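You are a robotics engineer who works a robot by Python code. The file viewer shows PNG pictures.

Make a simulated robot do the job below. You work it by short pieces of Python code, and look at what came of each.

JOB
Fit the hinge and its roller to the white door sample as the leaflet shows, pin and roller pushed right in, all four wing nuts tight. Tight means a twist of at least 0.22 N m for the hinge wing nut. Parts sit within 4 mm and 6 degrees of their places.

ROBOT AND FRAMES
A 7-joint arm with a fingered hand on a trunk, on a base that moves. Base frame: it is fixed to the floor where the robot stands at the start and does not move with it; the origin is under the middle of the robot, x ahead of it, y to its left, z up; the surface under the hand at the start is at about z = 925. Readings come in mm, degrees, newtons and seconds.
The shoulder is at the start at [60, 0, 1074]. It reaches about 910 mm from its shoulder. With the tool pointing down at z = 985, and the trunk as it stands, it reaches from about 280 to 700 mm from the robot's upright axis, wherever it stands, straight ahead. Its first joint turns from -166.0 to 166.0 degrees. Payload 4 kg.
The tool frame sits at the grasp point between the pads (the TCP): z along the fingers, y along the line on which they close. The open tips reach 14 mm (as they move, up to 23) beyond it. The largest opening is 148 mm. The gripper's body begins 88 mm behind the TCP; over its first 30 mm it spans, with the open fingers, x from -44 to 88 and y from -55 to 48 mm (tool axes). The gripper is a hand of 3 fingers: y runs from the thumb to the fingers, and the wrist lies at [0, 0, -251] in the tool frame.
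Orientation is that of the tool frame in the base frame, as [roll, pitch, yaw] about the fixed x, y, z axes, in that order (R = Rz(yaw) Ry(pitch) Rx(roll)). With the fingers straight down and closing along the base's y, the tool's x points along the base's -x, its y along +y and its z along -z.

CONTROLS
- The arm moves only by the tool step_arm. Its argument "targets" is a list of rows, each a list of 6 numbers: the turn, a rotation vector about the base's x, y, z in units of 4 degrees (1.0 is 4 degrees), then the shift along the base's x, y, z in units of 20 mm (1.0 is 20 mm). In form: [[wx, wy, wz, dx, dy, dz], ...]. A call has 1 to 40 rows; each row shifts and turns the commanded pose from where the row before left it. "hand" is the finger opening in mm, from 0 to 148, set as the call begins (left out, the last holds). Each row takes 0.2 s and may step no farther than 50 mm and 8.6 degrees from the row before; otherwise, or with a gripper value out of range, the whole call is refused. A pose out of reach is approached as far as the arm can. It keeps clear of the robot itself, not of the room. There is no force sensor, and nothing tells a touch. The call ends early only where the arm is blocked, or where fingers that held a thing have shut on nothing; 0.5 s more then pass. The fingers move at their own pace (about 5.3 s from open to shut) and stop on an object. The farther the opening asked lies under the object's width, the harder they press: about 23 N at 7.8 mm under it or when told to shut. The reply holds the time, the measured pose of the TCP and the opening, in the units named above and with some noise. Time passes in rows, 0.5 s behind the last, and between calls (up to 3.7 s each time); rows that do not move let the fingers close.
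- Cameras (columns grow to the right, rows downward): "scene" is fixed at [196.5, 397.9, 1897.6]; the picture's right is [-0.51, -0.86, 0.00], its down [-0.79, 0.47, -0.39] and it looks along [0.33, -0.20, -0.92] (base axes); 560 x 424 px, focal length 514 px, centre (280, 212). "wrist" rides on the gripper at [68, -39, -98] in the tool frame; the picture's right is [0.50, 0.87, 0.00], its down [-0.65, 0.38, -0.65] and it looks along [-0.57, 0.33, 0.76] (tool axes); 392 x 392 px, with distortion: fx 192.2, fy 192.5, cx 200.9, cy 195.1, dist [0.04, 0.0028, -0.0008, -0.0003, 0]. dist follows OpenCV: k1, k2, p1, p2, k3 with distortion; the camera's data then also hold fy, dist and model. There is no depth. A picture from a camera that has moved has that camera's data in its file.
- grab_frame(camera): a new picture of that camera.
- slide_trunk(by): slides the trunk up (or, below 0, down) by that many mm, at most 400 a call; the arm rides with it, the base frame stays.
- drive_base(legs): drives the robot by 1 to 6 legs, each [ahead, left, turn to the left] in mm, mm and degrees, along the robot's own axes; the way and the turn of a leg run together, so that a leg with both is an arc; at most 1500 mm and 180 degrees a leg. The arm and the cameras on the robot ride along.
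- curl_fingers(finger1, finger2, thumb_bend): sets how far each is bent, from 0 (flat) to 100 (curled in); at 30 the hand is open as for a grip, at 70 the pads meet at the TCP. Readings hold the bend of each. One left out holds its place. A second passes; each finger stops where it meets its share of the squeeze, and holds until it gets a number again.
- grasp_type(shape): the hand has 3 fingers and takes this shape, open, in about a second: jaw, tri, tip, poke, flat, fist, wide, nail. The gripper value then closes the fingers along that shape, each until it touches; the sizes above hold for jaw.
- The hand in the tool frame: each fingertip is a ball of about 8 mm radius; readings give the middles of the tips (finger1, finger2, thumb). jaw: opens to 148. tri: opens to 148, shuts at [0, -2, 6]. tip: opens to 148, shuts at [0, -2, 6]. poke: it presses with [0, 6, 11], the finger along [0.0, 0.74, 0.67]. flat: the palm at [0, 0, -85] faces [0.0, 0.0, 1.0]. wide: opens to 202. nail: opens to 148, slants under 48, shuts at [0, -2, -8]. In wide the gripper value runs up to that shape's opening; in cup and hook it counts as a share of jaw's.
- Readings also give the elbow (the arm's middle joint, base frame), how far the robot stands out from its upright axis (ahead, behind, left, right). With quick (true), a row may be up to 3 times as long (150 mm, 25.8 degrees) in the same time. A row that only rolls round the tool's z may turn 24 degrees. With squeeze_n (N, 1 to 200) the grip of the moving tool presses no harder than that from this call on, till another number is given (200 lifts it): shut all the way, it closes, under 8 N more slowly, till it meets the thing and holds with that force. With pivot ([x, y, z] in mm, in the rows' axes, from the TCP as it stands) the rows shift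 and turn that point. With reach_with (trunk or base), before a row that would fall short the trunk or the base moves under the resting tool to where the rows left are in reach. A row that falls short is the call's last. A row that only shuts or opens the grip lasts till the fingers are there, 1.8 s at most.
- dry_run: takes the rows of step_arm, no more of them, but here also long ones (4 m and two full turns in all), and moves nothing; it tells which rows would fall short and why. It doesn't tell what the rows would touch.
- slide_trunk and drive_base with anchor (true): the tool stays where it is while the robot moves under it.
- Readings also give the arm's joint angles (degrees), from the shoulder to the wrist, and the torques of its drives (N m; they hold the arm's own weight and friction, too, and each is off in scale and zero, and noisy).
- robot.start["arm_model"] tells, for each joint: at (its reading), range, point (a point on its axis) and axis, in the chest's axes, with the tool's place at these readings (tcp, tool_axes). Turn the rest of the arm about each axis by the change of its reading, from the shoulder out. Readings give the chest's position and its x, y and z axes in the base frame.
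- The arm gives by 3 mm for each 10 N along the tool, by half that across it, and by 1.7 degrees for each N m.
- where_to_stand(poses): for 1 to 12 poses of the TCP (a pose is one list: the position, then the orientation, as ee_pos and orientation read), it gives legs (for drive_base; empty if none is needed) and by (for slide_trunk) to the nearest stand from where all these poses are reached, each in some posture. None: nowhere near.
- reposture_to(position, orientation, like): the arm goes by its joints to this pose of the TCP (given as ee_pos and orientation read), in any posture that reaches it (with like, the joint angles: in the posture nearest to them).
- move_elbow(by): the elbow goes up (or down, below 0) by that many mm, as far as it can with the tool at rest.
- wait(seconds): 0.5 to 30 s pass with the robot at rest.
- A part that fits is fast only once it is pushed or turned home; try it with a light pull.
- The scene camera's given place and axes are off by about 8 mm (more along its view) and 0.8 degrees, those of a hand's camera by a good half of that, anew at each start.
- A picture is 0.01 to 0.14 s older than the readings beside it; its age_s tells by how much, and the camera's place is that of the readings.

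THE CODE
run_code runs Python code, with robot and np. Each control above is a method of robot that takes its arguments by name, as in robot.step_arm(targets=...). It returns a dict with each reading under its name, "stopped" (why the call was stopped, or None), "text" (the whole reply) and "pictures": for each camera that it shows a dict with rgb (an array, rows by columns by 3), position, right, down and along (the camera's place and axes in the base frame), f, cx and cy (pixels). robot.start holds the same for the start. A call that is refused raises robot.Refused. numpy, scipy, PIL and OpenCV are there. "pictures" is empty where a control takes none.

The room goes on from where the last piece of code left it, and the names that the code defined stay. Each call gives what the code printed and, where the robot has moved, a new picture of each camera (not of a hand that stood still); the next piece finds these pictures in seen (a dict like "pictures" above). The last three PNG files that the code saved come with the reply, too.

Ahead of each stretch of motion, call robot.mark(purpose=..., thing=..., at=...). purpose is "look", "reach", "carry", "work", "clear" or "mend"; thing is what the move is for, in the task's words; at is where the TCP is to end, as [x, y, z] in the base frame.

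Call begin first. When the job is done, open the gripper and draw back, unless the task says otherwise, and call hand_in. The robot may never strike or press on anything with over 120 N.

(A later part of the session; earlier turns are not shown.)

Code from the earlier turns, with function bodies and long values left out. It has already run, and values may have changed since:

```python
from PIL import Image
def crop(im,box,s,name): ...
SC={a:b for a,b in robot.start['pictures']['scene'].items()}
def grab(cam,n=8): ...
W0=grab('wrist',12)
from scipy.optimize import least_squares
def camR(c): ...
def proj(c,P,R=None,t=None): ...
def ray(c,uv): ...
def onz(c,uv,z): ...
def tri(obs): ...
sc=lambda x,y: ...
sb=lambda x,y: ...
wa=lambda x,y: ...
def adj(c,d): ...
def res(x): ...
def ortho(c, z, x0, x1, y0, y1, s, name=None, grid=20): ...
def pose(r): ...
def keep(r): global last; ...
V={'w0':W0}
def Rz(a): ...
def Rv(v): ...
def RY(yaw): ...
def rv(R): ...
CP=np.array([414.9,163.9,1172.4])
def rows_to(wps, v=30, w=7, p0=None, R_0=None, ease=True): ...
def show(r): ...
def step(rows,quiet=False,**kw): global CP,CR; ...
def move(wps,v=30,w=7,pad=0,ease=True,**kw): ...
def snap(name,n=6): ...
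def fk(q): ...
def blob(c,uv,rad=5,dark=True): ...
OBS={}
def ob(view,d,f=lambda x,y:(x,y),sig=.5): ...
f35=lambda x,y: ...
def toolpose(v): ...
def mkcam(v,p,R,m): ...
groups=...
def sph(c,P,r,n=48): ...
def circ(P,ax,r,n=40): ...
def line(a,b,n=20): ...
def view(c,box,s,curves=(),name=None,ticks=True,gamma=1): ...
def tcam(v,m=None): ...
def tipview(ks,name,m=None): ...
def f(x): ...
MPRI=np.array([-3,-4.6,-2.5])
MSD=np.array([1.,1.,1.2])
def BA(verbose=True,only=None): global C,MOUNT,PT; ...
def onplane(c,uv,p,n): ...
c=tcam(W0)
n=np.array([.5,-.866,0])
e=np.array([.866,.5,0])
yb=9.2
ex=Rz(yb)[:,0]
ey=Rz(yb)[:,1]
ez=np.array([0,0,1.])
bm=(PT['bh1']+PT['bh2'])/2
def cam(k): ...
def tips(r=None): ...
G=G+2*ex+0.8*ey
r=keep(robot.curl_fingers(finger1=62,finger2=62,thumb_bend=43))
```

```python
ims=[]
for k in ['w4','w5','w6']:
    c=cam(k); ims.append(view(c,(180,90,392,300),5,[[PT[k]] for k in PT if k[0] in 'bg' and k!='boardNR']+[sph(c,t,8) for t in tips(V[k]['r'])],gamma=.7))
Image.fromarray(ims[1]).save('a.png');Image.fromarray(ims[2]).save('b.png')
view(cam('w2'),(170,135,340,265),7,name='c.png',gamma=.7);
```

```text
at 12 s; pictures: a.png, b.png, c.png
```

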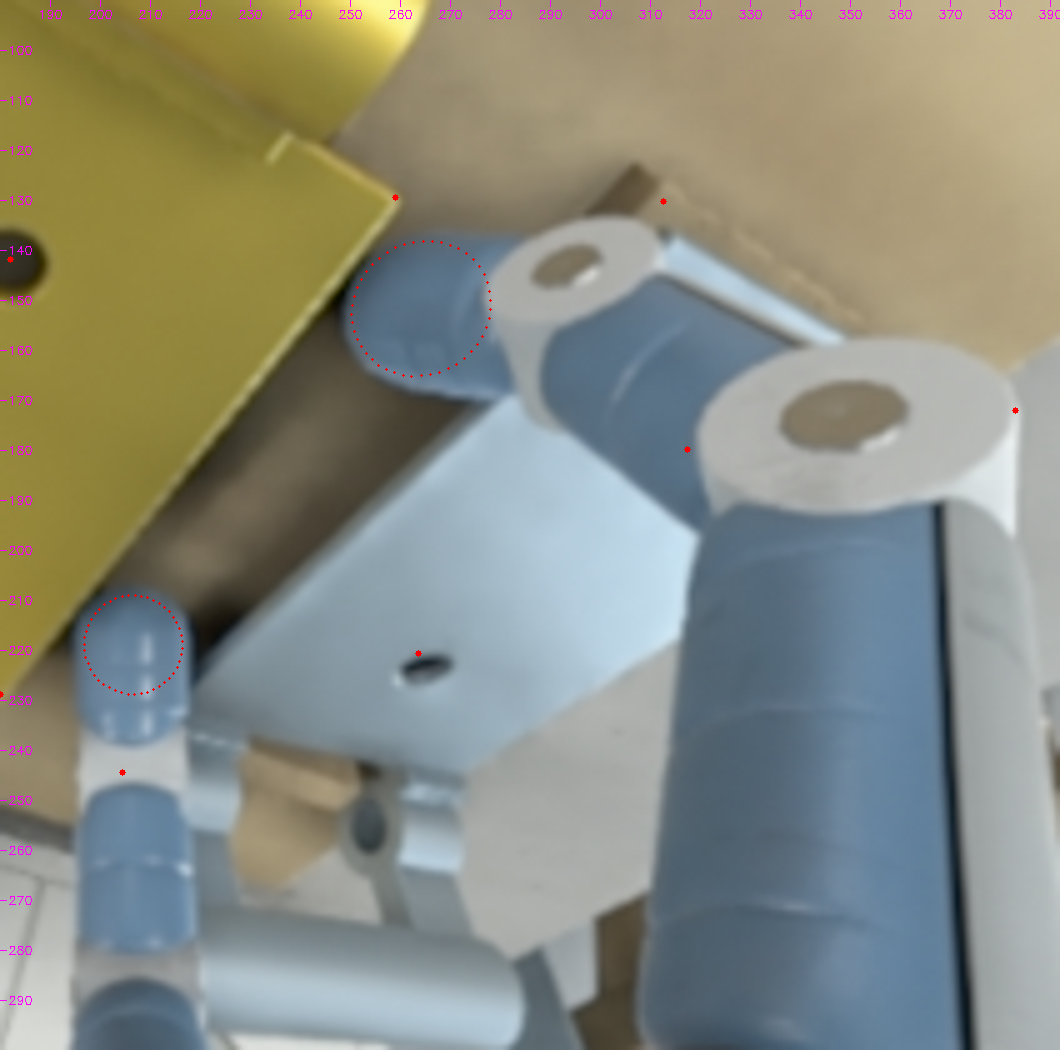

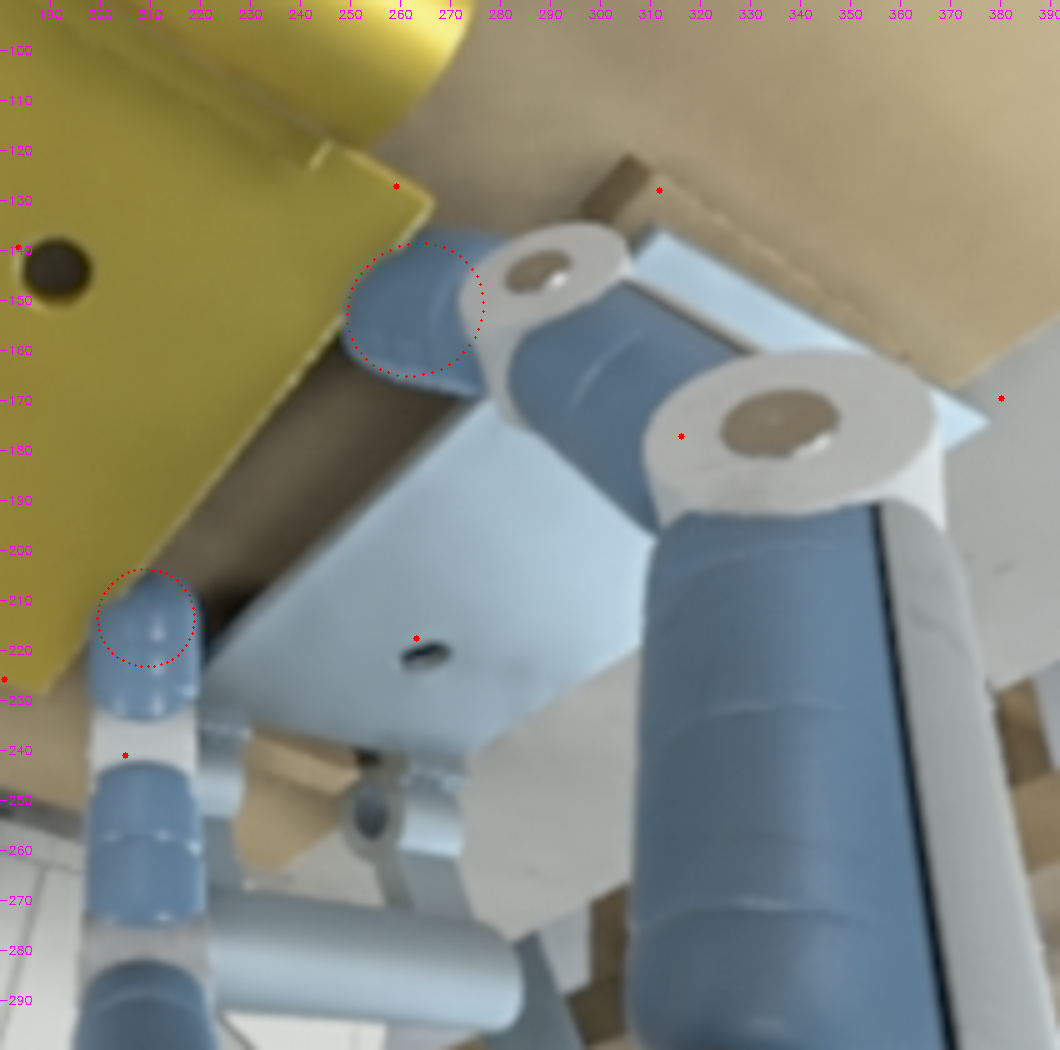

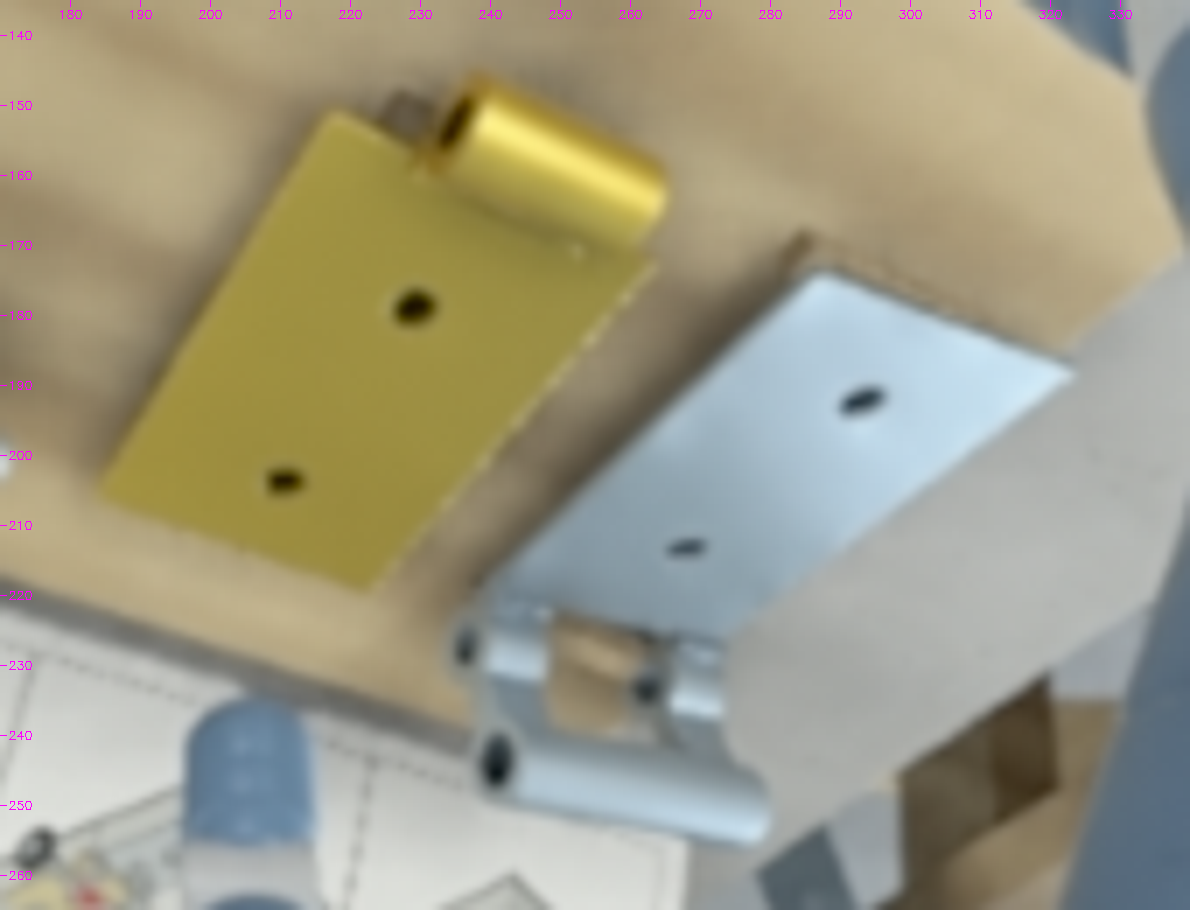

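```python
groups.pop('g',None)
ob('w4',{'bh1':(403,570,8),'bh2':(499,384,10),'gh1':(759,650,7),'bFR':(229,573),'bFL':(491,678),'bNR':(373,104),'bNL':(737,346),'gNR':(902,353)},lambda x,y:(40+x/3.5,20+y/3.5))
ob('w2',{'gkL':(262.3,233.5),'batt':(285,167.7),'bk':(235.3,152.3)}); ob('w3',{'gkL':(878,781),'batt':(1025,391)},f35); ob('w4',{'gkL':(724,763),'batt':(888,323)},lambda x,y:(40+x/3.5,20+y/3.5))
ob('w1',{'tubeR':(664,760),'gkR':(647,708)},lambda x,y:(130+x/5,90+y/5))
BA(only='bgtn')
c=tcam(W0)
for uv,d in (((293.3,143.3),9),((348.7,173),10),((287.5,144.3),9),((336,174.7),10)):
    p=onplane(c,uv,n*d,n);print(p@e,p[2])
print(onplane(c,(104.6,138.6),[9,0,0],[1,0,0]))
```

```text
outlier w0 n2 [0.15 3.44]
cost 36.37633515744946 133 scene [ 15.48  -0.97 -14.28   0.71  -0.25  -0.48] mount [-2.89 -4.58 -2.68 -0.36 -0.05  0.07] sd [1.   0.99 1.2  0.12 0.19 0.13]
bFL [630.03 434.64 945.74] [1.36 1.22 1.48]
bFR [639.69 366.08 945.85] [1.45 1.16 1.48]
bNL [528.51 418.37 945.75] [1.15 1.14 1.47]
bNR [539.75 349.67 945.78] [1.19 1.09 1.47]
batt [508.79 440.58 938.52] [1.15 1.76 2.69]
bh1 [613.25 396.86 945.76] [1.27 1.12 1.46]
bh2 [562.06 388.54 945.79] [1.18 1.09 1.45]
boardNR [438.46 157.56 932.38] [1.56 1.29 2.43]
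gNL [497.71 503.38 945.91] [1.25 1.51 1.87]
gNR [510.3  438.73 952.47] [1.13 1.31 1.75]
gh1 [577.43 484.27 944.31] [1.23 1.37 1.66]
gh2 [526.4  476.17 947.21] [1.13 1.26 1.55]
gkL [612.53 507.31 950.38] [4.59 6.85 6.18]
gkR [620.63 454.56 958.11] [3.73 3.92 4.78]
n1 [472.59 208.17 946.56] [1.35 1.12 1.41]
n2 [489.78 332.29 946.3 ] [1.2  1.1  1.41]
n3 [448.25 322.22 946.56] [1.19 1.11 1.39]
n4 [417.28 438.59 946.55] [1.13 1.21 1.41]
tubeR [625.98 463.47 981.9 ] [5.47 5.93 5.86]
52.571259350779656 -12.56371304520853
59.864784676045716 -44.8057040333244
50.25179725032676 -11.221015723375544
56.62335924290318 -43.457141895579454
[  9.   -61.41 -16.45]
at 12 s; pictures: none, as the robot has not moved
```

```python
Rb=Rz(9.22); bm=(PT['bh1']+PT['bh2'])/2
BM={k:Rb.T@(PT[k]-bm)*[1,1,0] for k in ['bh1','bh2','bFR','bFL','bNR','bNL']}; print(BM)
def pnp(c,model,uvs,p0,R_0,wt=None):
    ks=list(uvs);M=np.array([model[k] for k in ks]);U=np.array([uvs[k] for k in ks]);w=np.array([2 if k[1]=='h' else 1 for k in ks])[:,None]
    o=least_squares(lambda x:((proj(c,M@(Rv(x[3:])@R_0).T+x[:3])-U)*w).ravel(),np.r_[p0,0,0,0])
    return o.x[:3],Rv(o.x[3:])@R_0,o.fun
g=lambda x,y:(40+x/3.5,y/3.5)
u={'bh1':blob(V['w6'],g(422,697),9),'bh2':blob(V['w6'],g(529,505),11),'bFR':g(238,710),'bFL':g(520,802),'bNR':g(390,207),'bNL':g(794,456)}
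p,R,e_=pnp(cam('w6'),BM,u,bm,Rb);print(p,rv(R),e_)
print((tips()-p)@R)
print((tips(V['w5']['r'])-bm)@Rb)
ortho(C['s'],946,470,660,420,560,6,'a.png');
```

```text
{'bh1': array([25.93,  0.  , -0.  ]), 'bh2': array([-25.93,  -0.  ,   0.  ]), 'bFR': array([ 47.1 , -34.61,   0.  ]), 'bFL': array([48.54, 34.61, -0.  ]), 'bNR': array([-54.19, -34.8 ,   0.  ]), 'bNL': array([-54.27,  34.82,  -0.  ])}
[586.33 398.67 946.76] [-0.93 -0.38 10.66] [-0.13  0.79  0.2  -0.27 -0.15 -0.82 -0.01 -0.39 -0.11  0.36  0.07 -0.27]
[[-42.62  41.12   1.91]
 [ 22.59  40.81   0.34]
 [-10.6  -39.79   0.01]]
[[-45.4   46.21   0.84]
 [ 23.7   46.98   1.58]
 [-11.84 -53.71   1.08]]
at 12 s; pictures: a.png
```

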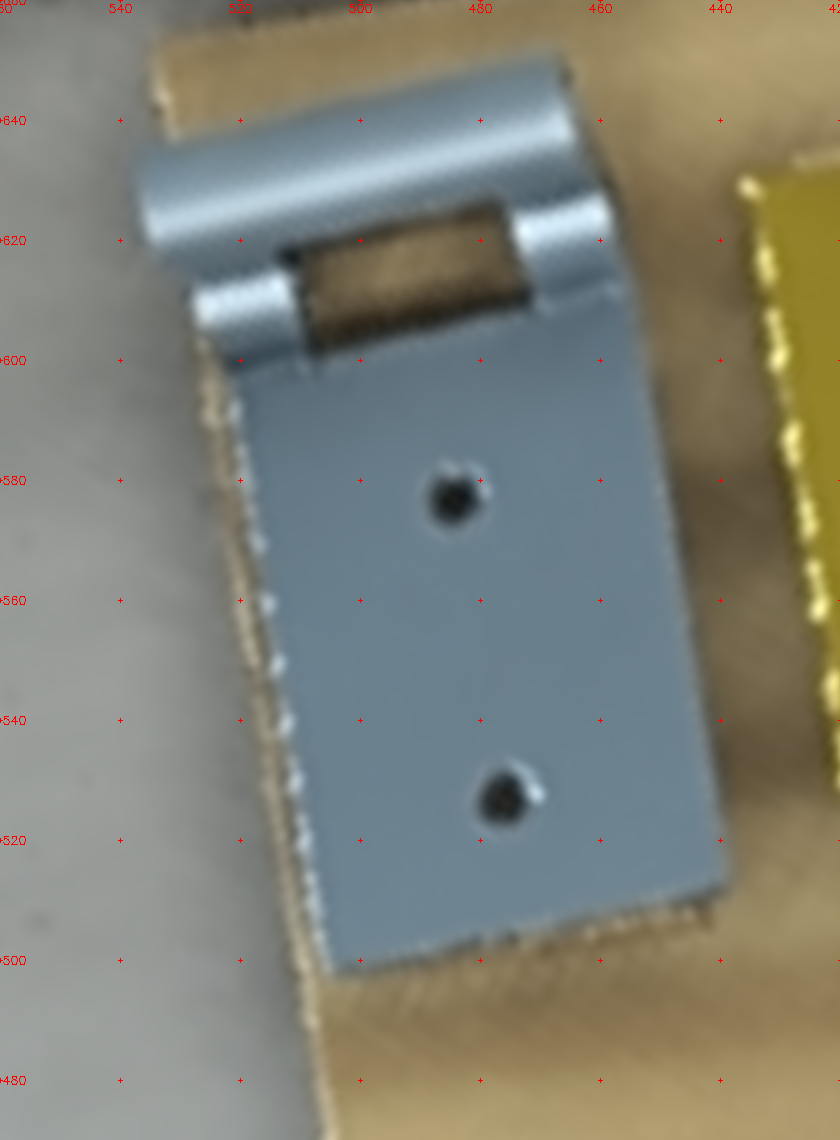

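```python
robot.mark(purpose='carry',thing='brass hinge leaf',at=[573,418,1010])
r=move([([CP[0],CP[1],965],None)],v=6,ease=False)
r=move([([CP[0]-4,CP[1]-12,1015],None)],v=18)
snap('w7')
c=cam('w7');p6,R6=toolpose(V['w6']);p7,R7=toolpose(V['w7'])
Hp,HR=R6.T@(p-p6),R6.T@R
view(c,(40,0,380,310),3.5,[[p7+R7@(Hp+HR@m)] for m in BM.values()]+[[PT[k]] for k in PT if k[0] in 'gt']+[sph(c,t,8) for t in tips()],'a.png');
```

```text
t 12.9 stop None | pos [572.4 418.1 966.1] err [0.1  0.06 1.1 ] rerr [0.  0.  0.2] | gap 69.2 bend [54.0, 53.0, 45.0] 
   tips [[30.8, 18.4, 8.3], [-32.0, 20.4, 9.7], [0.2, -59.2, 2.1]] 
   q [-25.3, 40.9, 5.4, 71.3, -3.9, 67.9, -68.4] tq [0.05, -22.67, 0.35, -6.69, -0.07, 0.0, -0.09]
t 14.3 stop None | pos [ 568.1  405.8 1015.2] err [-0.2  -0.24  0.2 ] rerr [-0.1  -0.02  0.2 ] | gap 64.2 bend [56.0, 54.0, 45.0] 
   tips [[28.1, 15.9, 9.2], [-31.9, 20.4, 9.7], [0.2, -57.5, 5.9]] 
   q [-24.2, 36.8, 5.8, 69.6, -3.7, 73.8, -69.5] tq [-0.53, -22.46, 0.45, -7.32, -0.01, 0.04, -0.05]
at 14 s; pictures: scene, wrist, a.png
```

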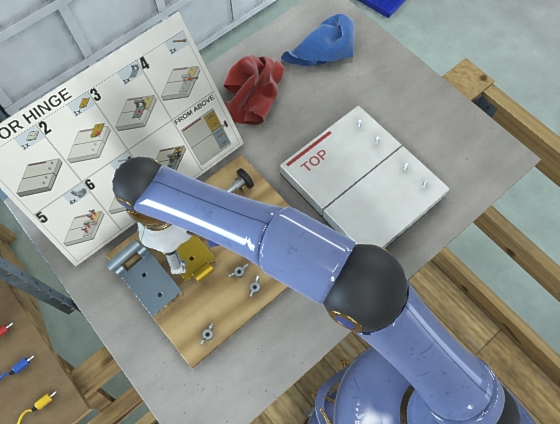

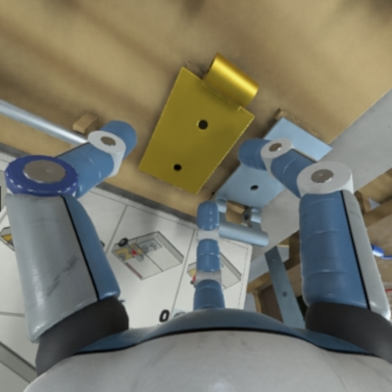

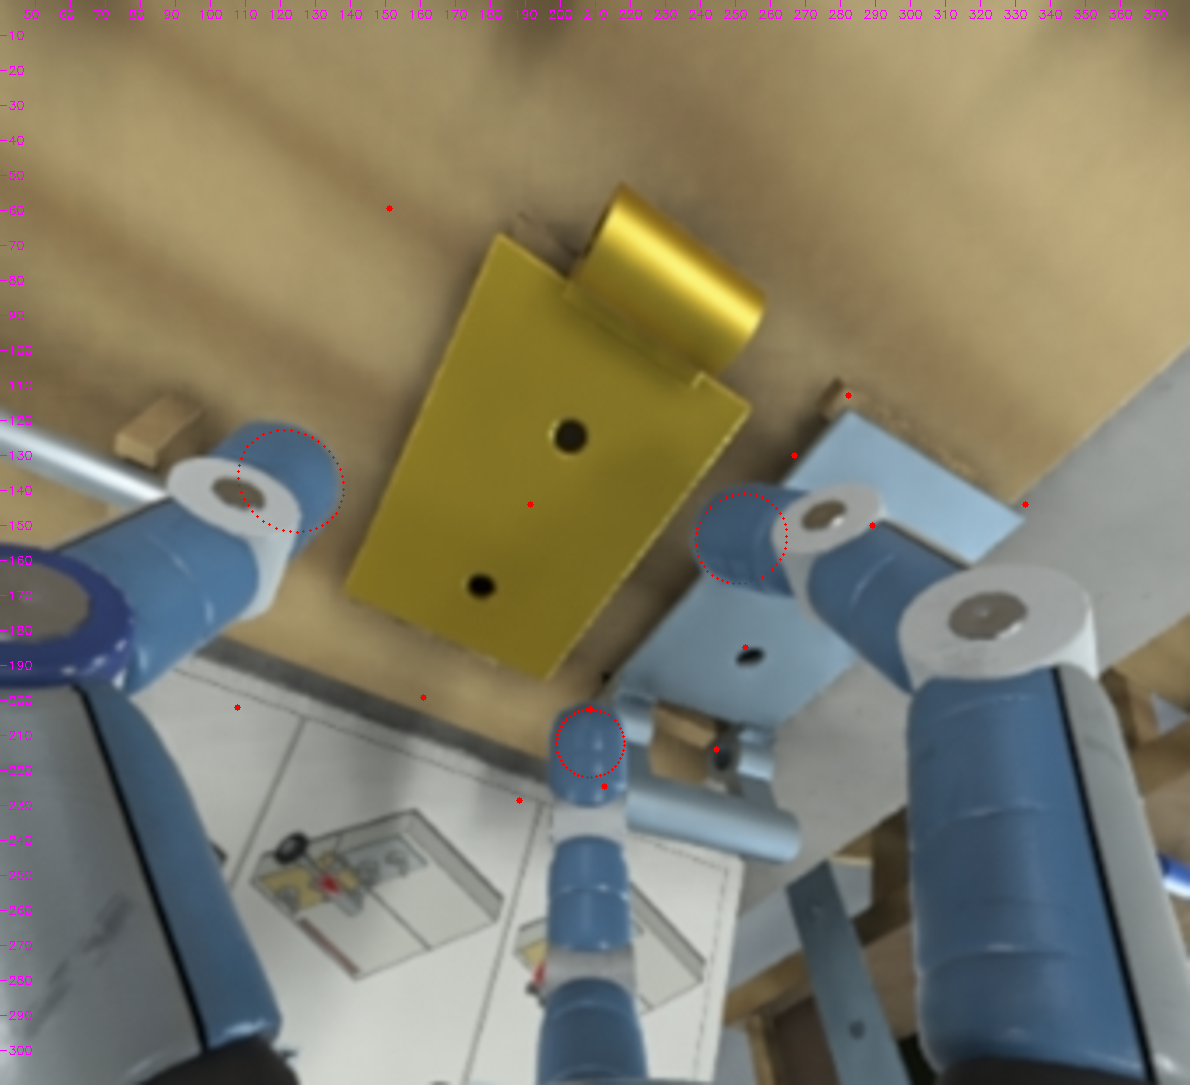

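```python
C['w7']=cam('w7');C['w5']=cam('w5');C['w6']=cam('w6')
from scipy.ndimage import gaussian_filter
def zmatch(a,b,box,zs,s=1.5):
    out=[]
    for z in zs:
        A,B=[ortho(C[k],z,*box,s,grid=0).astype(float).mean(2) for k in (a,b)]
        A=gaussian_filter(A,2)-gaussian_filter(A,14);B=gaussian_filter(B,2)-gaussian_filter(B,14)
        out.append(np.corrcoef(A.ravel(),B.ravel())[0,1])
    return zs[np.argmax(out)],max(out)
zs=np.arange(915,950,.5)
print(zmatch('w2','w1',(395,520,220,290),zs),zmatch('w2','s',(395,520,235,290),zs),zmatch('w2','s',(480,560,150,195),zs),zmatch('w2','w3',(555,615,300,345),zs),zmatch('w2','s',(370,440,350,410),zs))
u={'bh1':blob(V['w7'],g(482,586),7),'bh2':blob(V['w7'],g(570,436),9),'bFR':g(345,591),'bFL':g(546,681),'bNR':g(499,233),'bNL':g(751,407)}
pB,RB,e_=pnp(cam('w7'),BM,u,bm,Rb);print(pB,rv(RB),e_)
view(C['w7'],(195,95,345,255),7,name='a.png',gamma=.7)
view(C['w5'],(40,20,230,220),6,[sph(C['w5'],t,8) for t in tips(V['w5']['r'])],name='b.png',gamma=.7);
```

```text
(np.float64(935.5), np.float64(0.17224504613426386)) (np.float64(949.5), np.float64(0.09963143996906167)) (np.float64(928.5), np.float64(0.15208262332105876)) (np.float64(923.5), np.float64(0.8567143878055823)) (np.float64(927.5), np.float64(0.29825906050319256))
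[585.64 400.01 946.41] [-0.71 -0.46  8.82] [ 0.1   0.35  0.03 -0.23 -0.15 -0.34 -0.17 -0.14 -0.07  0.28  0.12 -0.08]
at 14 s; pictures: a.png, b.png
```

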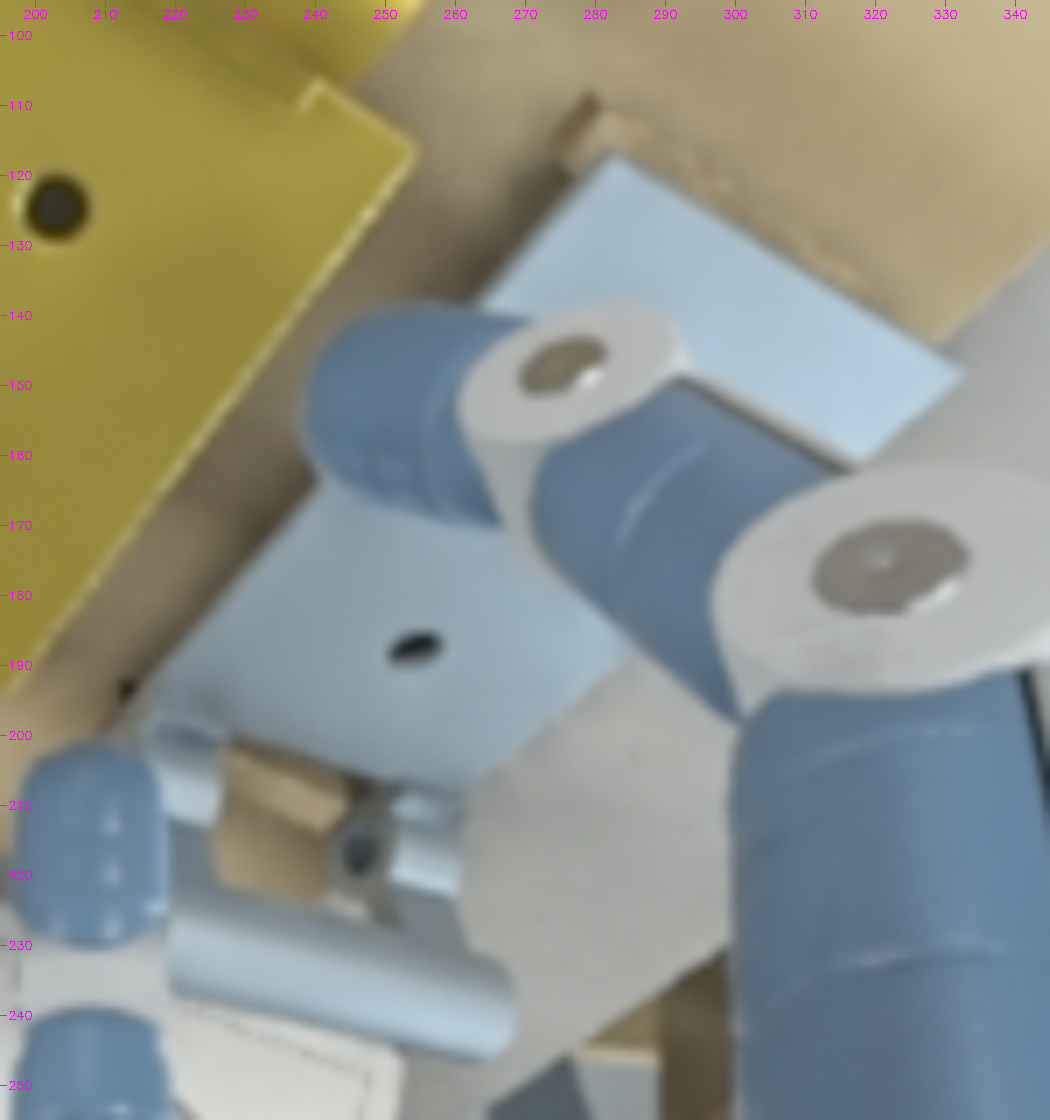

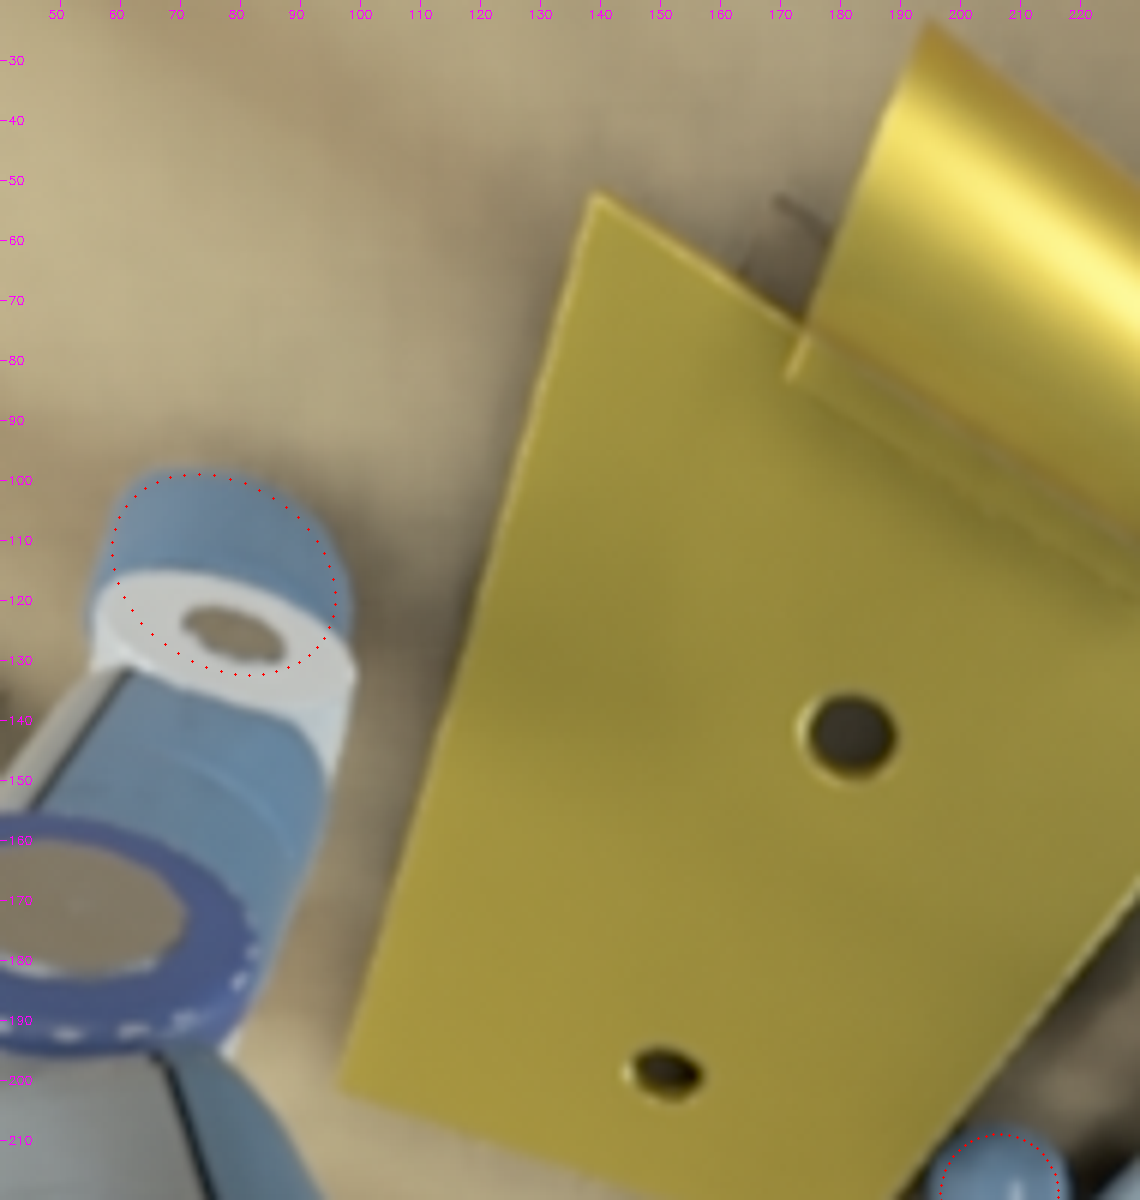

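```python
GM={'gh1':np.array([25.93,0,0]),'gh2':np.array([-25.93,0,0]),'gNR':np.array([-47.8,-34.7,0]),'gNL':np.array([-47.8,34.7,0]),'gkR':np.array([66.3,-34.7,6]),'gkL':np.array([66.3,19,6]),'tubeR':np.array([66.3,-34.7,33])}
def f(x):
    M=dict(GM);M['gkR']=np.array([x[6],-x[9],x[7]]);M['gkL']=np.array([x[6],x[10],x[7]]);M['tubeR']=np.array([x[6],-x[9],x[8]]);M['gNR']=np.array([x[11],-x[9],0]);M['gNL']=np.array([x[11],x[9],0])
    R=Rv(x[3:6])@Rz(9)
    return np.concatenate([(proj(C[v],x[:3]+R@M[k])[0]-OBS[v,k][0])/OBS[v,k][1] for v,k in OBS if k in GM])
o=least_squares(f,[552,480,946,0,0,0,66,6,33,34.7,19,-47.8]);print(o.x,o.cost,len(o.fun),np.sqrt(np.diag(np.linalg.inv(o.jac.T@o.jac))))
x=o.x;GM['gkR']=np.array([x[6],-x[9],x[7]]);GM['gkL']=np.array([x[6],x[10],x[7]]);GM['tubeR']=np.array([x[6],-x[9],x[8]]);GM['gNR']=np.array([x[11],-x[9],0]);GM['gNL']=np.array([x[11],x[9],0])
pG0,RG0=x[:3],Rv(x[3:6])@Rz(9)
u={'gh1':blob(V['w7'],(254.3,187.4),6),'gNR':(282.7,116.8),'gNL':(333,148.3),'gkL':(246.2,216.8)}
o=least_squares(lambda d:np.concatenate([proj(C['w7'],pG0+[d[0],d[1],0]+Rz(d[2])@RG0@GM[k])[0]-u[k] for k in u]),[0,0,0]);print(o.x,o.fun)
pG,RG=pG0+[o.x[0],o.x[1],0],Rz(o.x[2])@RG0
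for xx in (-40,0,25,50): print((pG+RG@[xx,-x[9],0]-pB)@Rz(8.82))
print((onplane(C['w2'],OBS['w2','bk'][0],bm-18.5*ey,ey)-bm)@Rb)
print((onz(C['w5'],(169,52.5),936)-bm)@Rb)
view(C['w7'],(125,45,345,255),5,[line(pG+RG@GM['gNR'],pG+RG@[54,-x[9],0],30),line(pG+RG@GM['gNL'],pG+RG@[54,x[9],0],30)],name='a.png',gamma=.7);
```

```text
[551.84 479.85 946.08  -7.3    2.45   0.89  67.21   7.54  37.12  34.05  19.34 -48.33] 14.26034385984831 54 [0.14 0.3  0.34 0.62 0.36 0.27 0.64 0.66 0.74 0.42 0.79 0.27]
[1.47 3.51 0.51] [-0.04 -0.23  0.13  0.48 -0.08 -0.26 -0.04 -0.38]
[-58.01  52.58   6.21]
[-18.1   53.53   3.7 ]
[ 6.85 54.12  2.13]
[31.79 54.72  0.56]
[-66.16 -18.48   8.57]
[-59.42 -23.97  -9.78]
at 14 s; pictures: a.png
```

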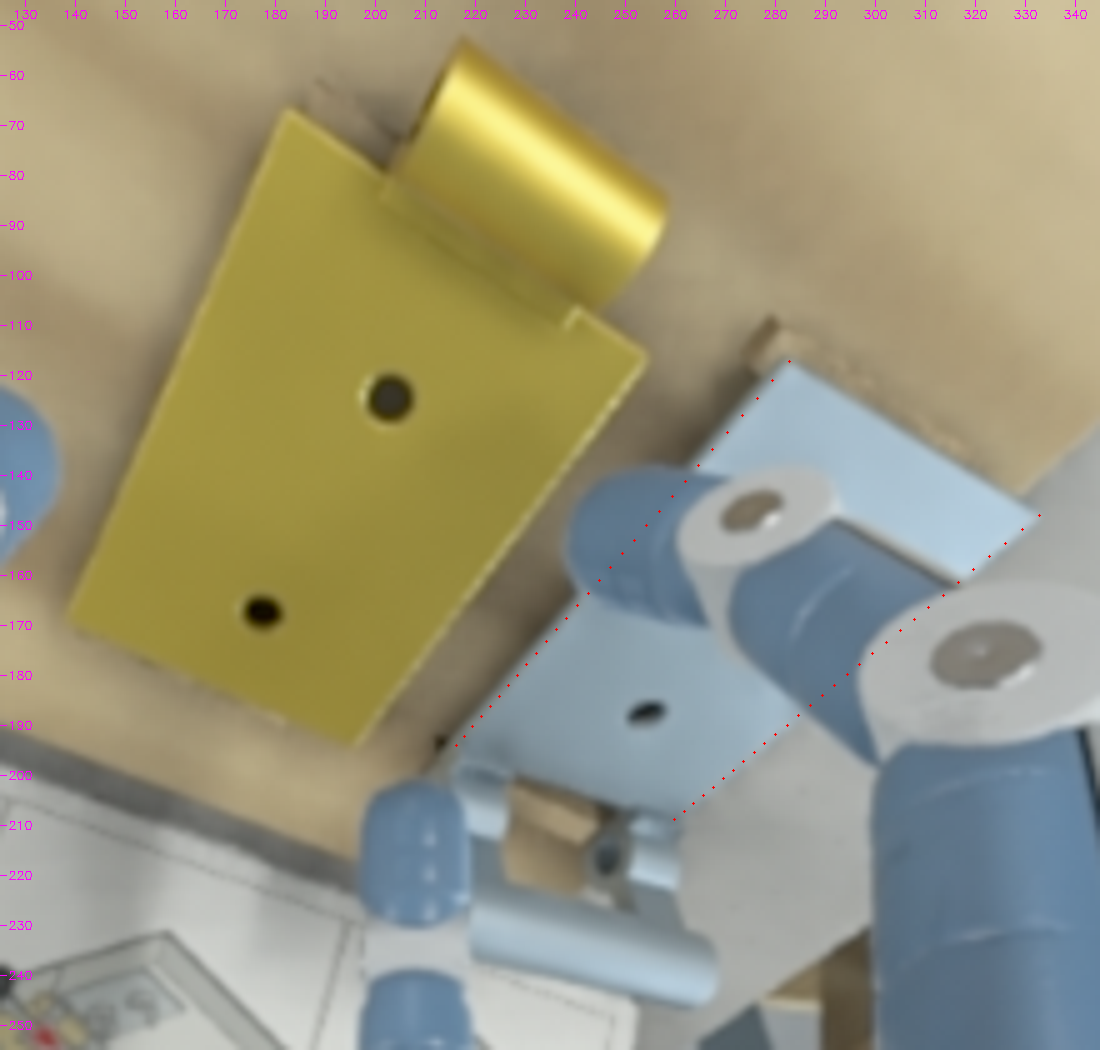

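```python
yb=8.9; ex=Rz(yb)[:,0]; ey=Rz(yb)[:,1]
G=pB-32.5*ex-5.3*ey; G[2]=949.5
robot.mark(purpose='mend',thing='brass hinge leaf',at=G.tolist())
r=move([(G+[0,0,32],RY(yb+30))],v=12,w=7,hand=95,pad=1)
snap('w8');c=cam('w8')
print((tips()-pB)@Rz(yb))
view(c,(40,20,380,330),3.5,[[pB+RB@m] for m in BM.values()]+[[pG+RG@m] for m in GM.values()]+[sph(c,t,8) for t in tips()]+[circ(t-[0,0,30],ez,8) for t in tips()],'a.png');
```

```text
t 16.1 stop None | pos [554.3 388.9 981.7] err [-0.05 -0.85  0.2 ] rerr [-0.08 -0.06  0.4 ] | gap 93.4 bend [44.0, 44.0, 45.0] 
   tips [[48.0, 28.1, 6.2], [-47.8, 28.6, 5.9], [0.1, -54.7, 6.4]] 
   q [-18.8, 35.1, 12.3, 79.2, -7.7, 66.5, -97.2] tq [-0.05, -21.68, 1.04, -7.0, -0.03, 0.03, -0.06]
[[-88.29  -6.19  29.05]
 [ -5.92  42.72  29.35]
 [ -5.08 -53.37  28.99]]
at 16 s; pictures: scene, wrist, a.png
```

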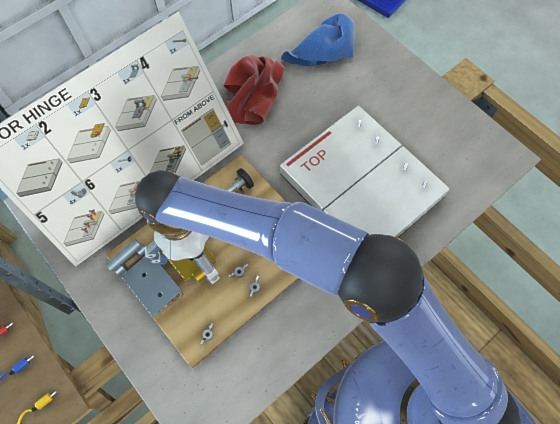

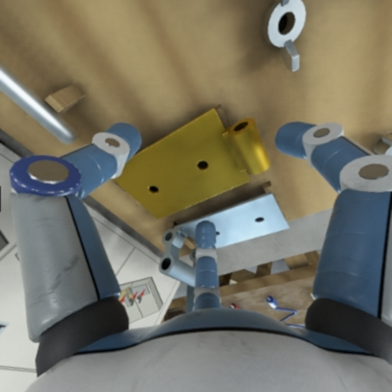

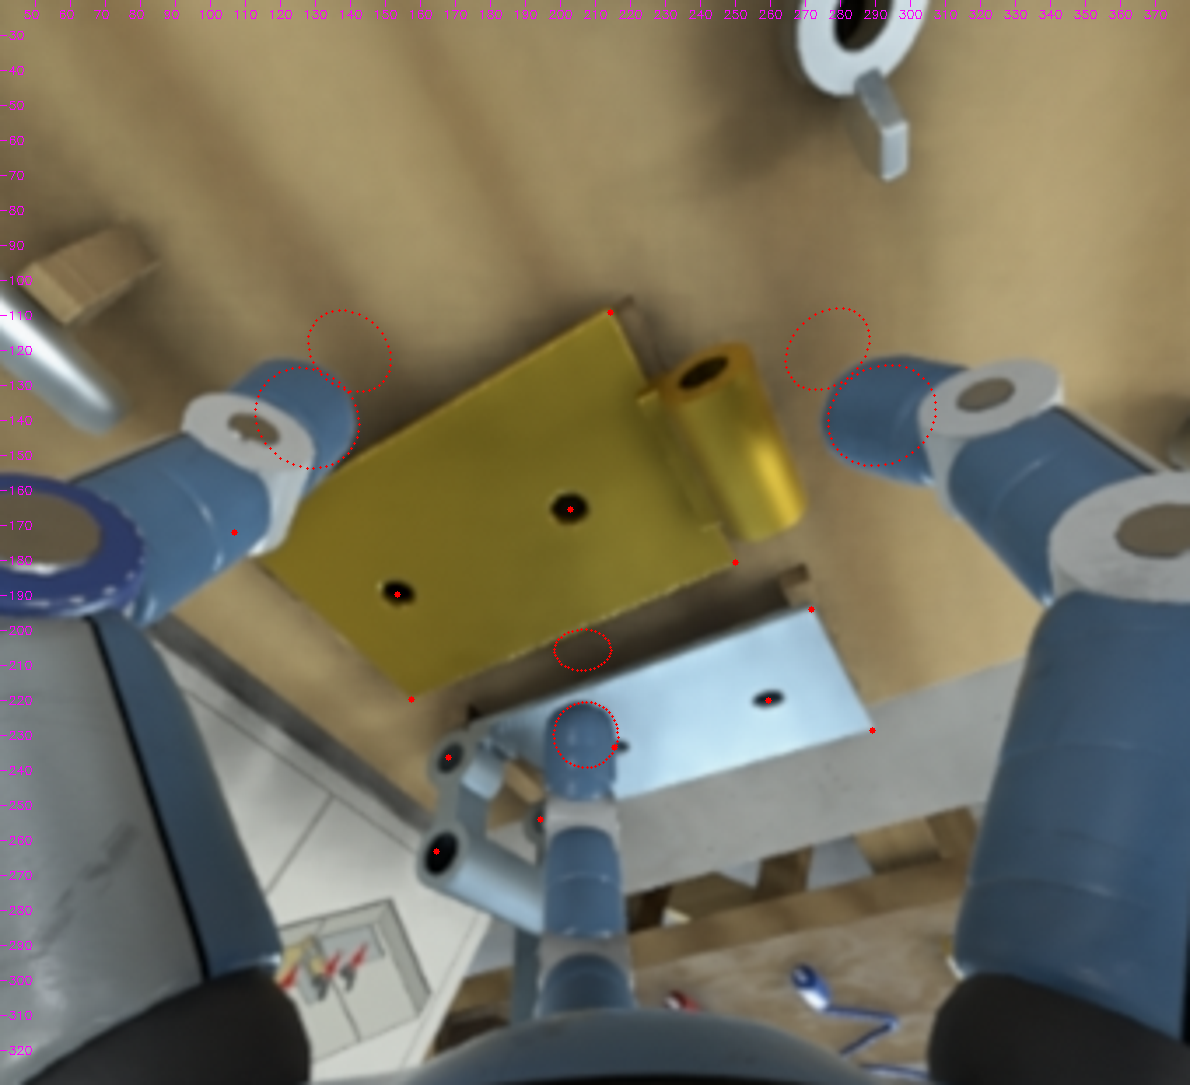

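```python
r=move([(G+[0,0,5],None),(G-1*ey,None)],v=9)
snap('w9');c=cam('w9')
print((tips()-pB)@Rz(yb))
view(c,(40,20,380,330),3.5,[[pB+RB@m] for m in BM.values()]+[[pG+RG@m] for m in GM.values()]+[sph(c,t,8) for t in tips()],'a.png');
```

```text
t 17.5 stop None | pos [554.1 388.2 951.2] err [-0.4  -0.56  1.7 ] rerr [-0.06  0.08  0.2 ] | gap 93.5 bend [44.0, 44.0, 45.0] 
   tips [[47.9, 28.1, 5.7], [-47.4, 27.7, 4.5], [0.1, -54.7, 6.4]] 
   q [-19.7, 36.9, 10.4, 81.7, -6.9, 62.0, -97.7] tq [0.1, -18.41, 0.57, -5.09, -0.16, 0.02, -0.09]
[[-88.53  -6.61  -0.82]
 [ -5.96  40.99   0.21]
 [ -5.57 -54.12  -1.6 ]]
at 17 s; pictures: scene, wrist, a.png
```

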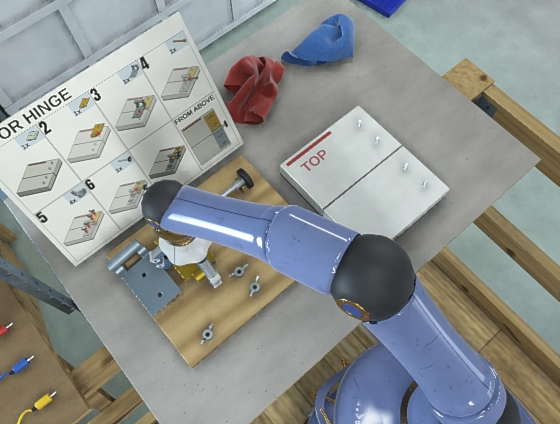

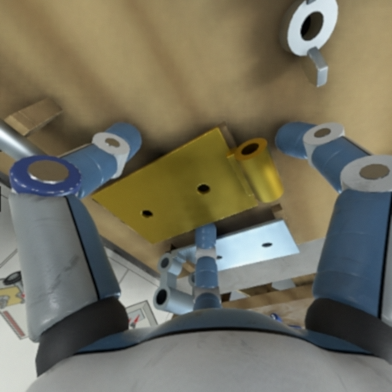

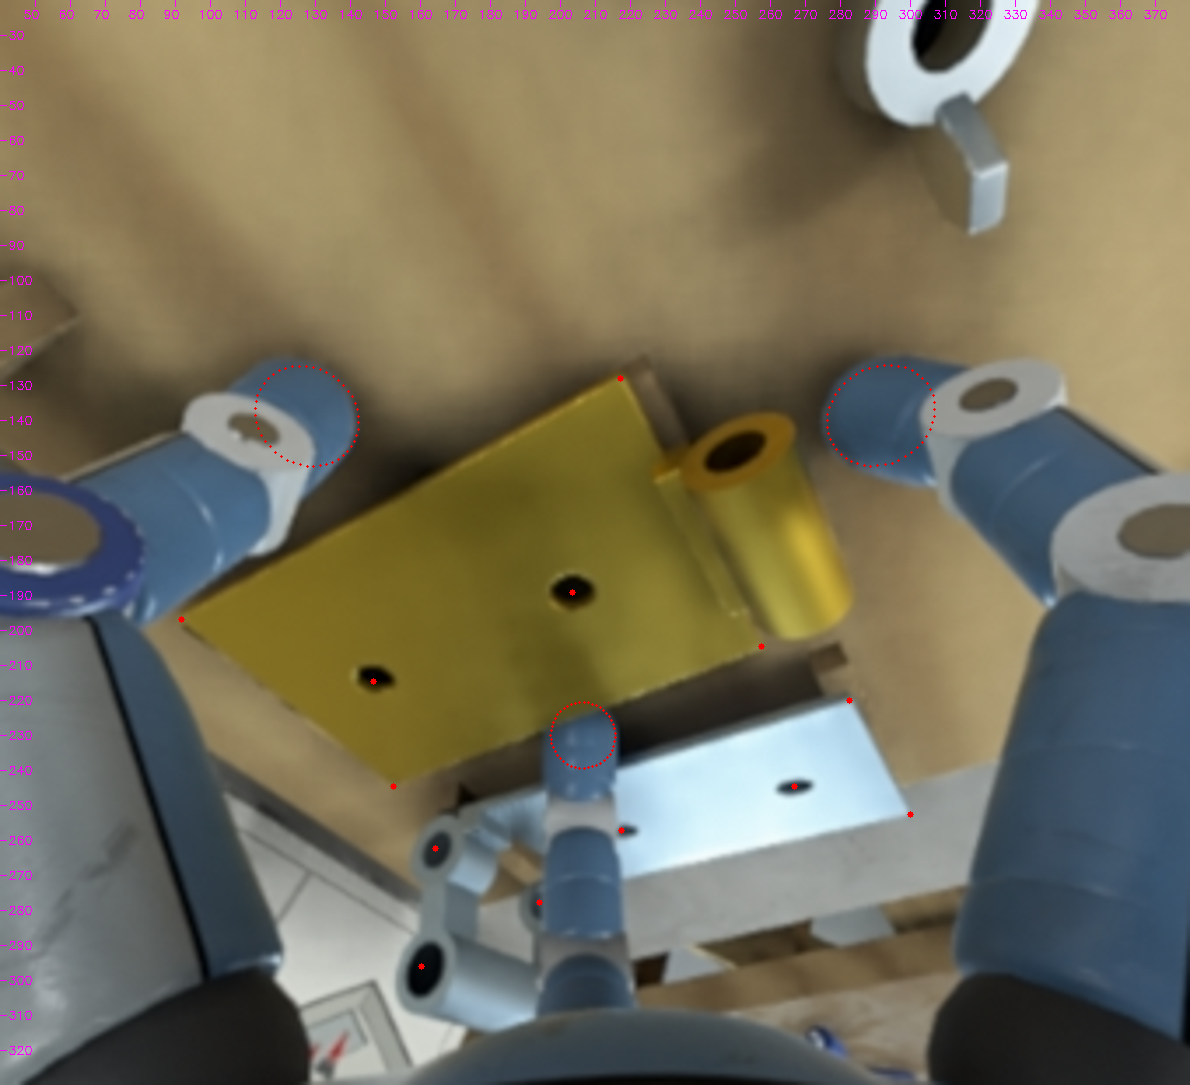

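```python
r=step([[0,0,0,0,0,.035]]+[[0]*6]*3,hand=73)
snap('w10');c=cam('w10')
print((tips()-pB)@Rz(yb))
view(c,(40,60,380,330),3.5,[[pB+RB@m] for m in BM.values()]+[sph(c,t,8) for t in tips()],'a.png');
```

```text
t 19.4 stop None | pos [554.7 387.6 951.8] err [ 0.2  -1.16  1.6 ] rerr [ 0.14 -0.01  0.1 ] | gap 73.0 bend [51.0, 51.0, 50.0] 
   tips [[37.3, 21.7, 6.3], [-37.9, 21.5, 6.5], [-0.1, -45.0, 5.9]] 
   q [-19.7, 36.8, 10.3, 81.7, -7.0, 62.0, -97.7] tq [-0.71, -19.66, 1.4, -5.13, 0.35, -0.21, -0.08]
[[-75.63  -7.4   -0.93]
 [-10.47  30.15  -1.  ]
 [ -9.83 -46.35  -0.58]]
at 20 s; pictures: scene, wrist, a.png
```

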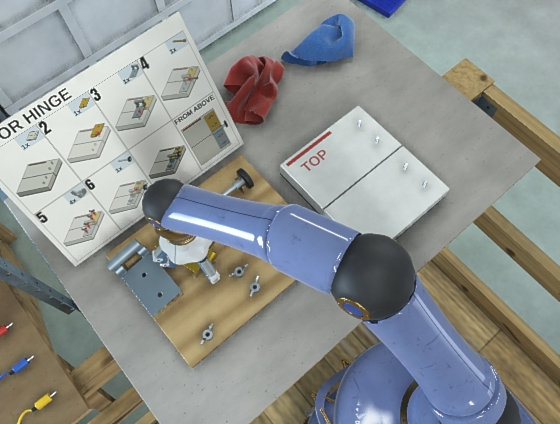

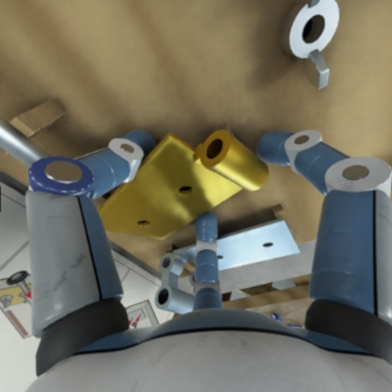

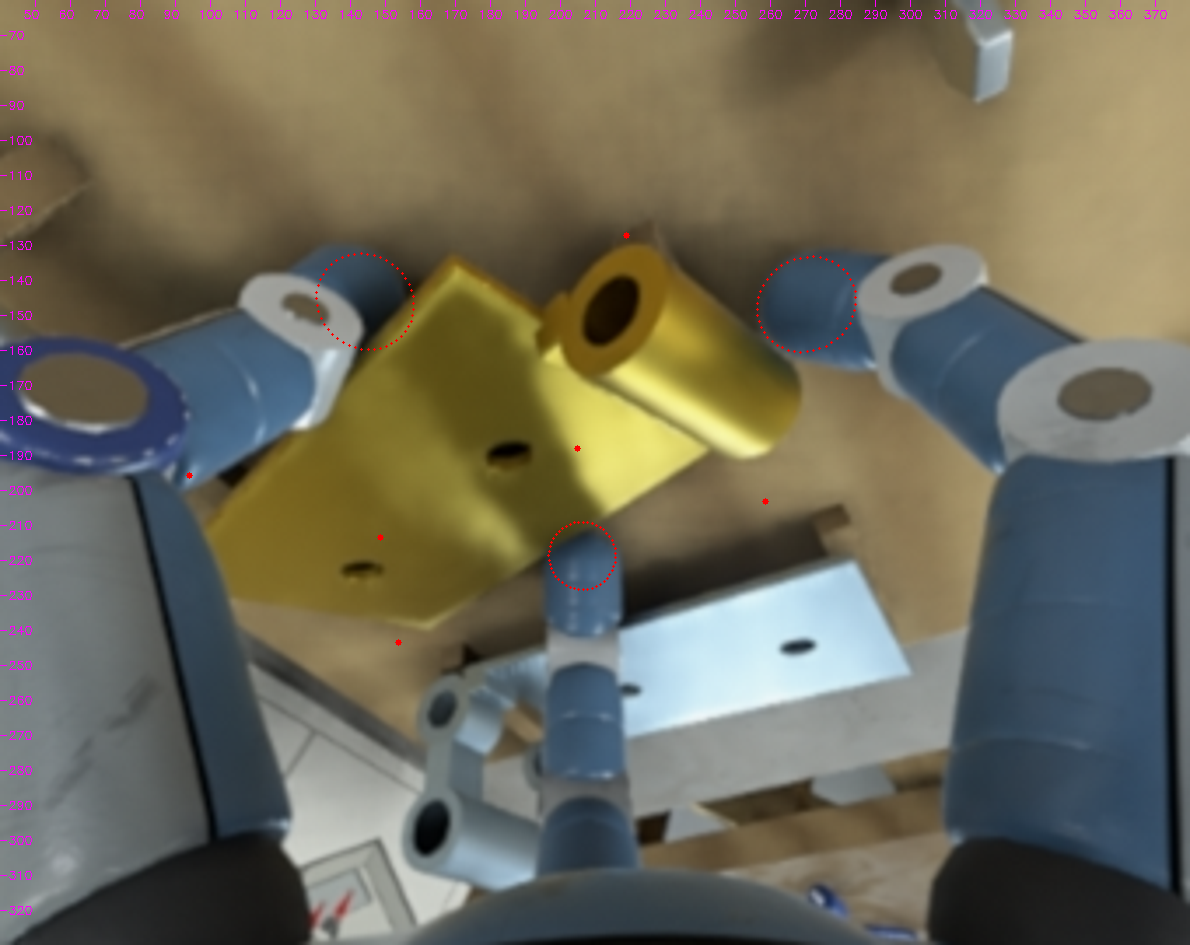

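```python
g2=lambda x,y:(40+x/3.5,20+y/3.5)
u={'bh1':blob(V['w9'],g2(375,678),9),'bh2':blob(V['w9'],g2(572,590),10),'bFR':g2(181,622),'bFL':g2(392,786),'bNR':g2(621,378),'bNL':g2(758,647)}
p9,R9,e_=pnp(cam('w9'),BM,u,pB,RB);print(p9,rv(R9),e_)
for uv in [(735,451),(793,425),(683,470),(770,412),(715,489)]: print((onplane(cam('w9'),g2(*uv),p9-18.5*R9[:,1],R9[:,1])-p9)@R9)
BM['bk']=np.array([-66.3,-18.5,8])
g3=lambda x,y:(40+x/3.5,60+y/3.5)
u={'bh1':g3(362,573),'bh2':g3(509,457),'bFL':g3(430,629),'bNR':g3(453,270),'bk':g3(611,311)}
p,R,e_=pnp(cam('w10'),BM,u,pB,RB);print(p,rv(R),e_)
print((tips()-p)@R); print({k:p+R@m for k,m in BM.items()})
view(cam('w10'),(80,100,330,270),5,[[p+R@m] for m in BM.values()]+[sph(cam('w10'),t,8) for t in tips()],'a.png',gamma=.7);
```

```text
[585.77 400.44 945.48] [-1.01 -0.72  8.49] [-0.6   1.13 -0.19 -0.32  0.53 -1.05  0.25 -0.42  0.23  0.48  0.49 -0.68]
[-65.73 -18.5    8.24]
[-75.06 -18.5    8.81]
[-57.   -18.5    6.48]
[-73.11 -18.5    2.12]
[-60.81 -18.5   15.68]
[593.92 397.34 953.6 ] [-18.43  -0.21  25.39] [-0.04 -0.14  0.36  0.03 -0.34  0.14 -0.24  0.33 -0.06 -0.28]
[[-80.37  22.99  -6.73]
 [ -7.51  38.64   3.32]
 [-28.1  -31.17 -20.21]]
{'bh1': array([617.36, 408.29, 951.89]), 'bh2': array([570.47, 386.4 , 955.32]), 'bFR': array([651.07, 387.67, 961.11]), 'bFL': array([623.25, 447.37, 939.79]), 'bNR': array([559.56, 344.77, 967.85]), 'bNL': array([530.19, 404.17, 946.51]), 'bk': array([541.17, 356.01, 971.25])}
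at 20 s; pictures: a.png
```

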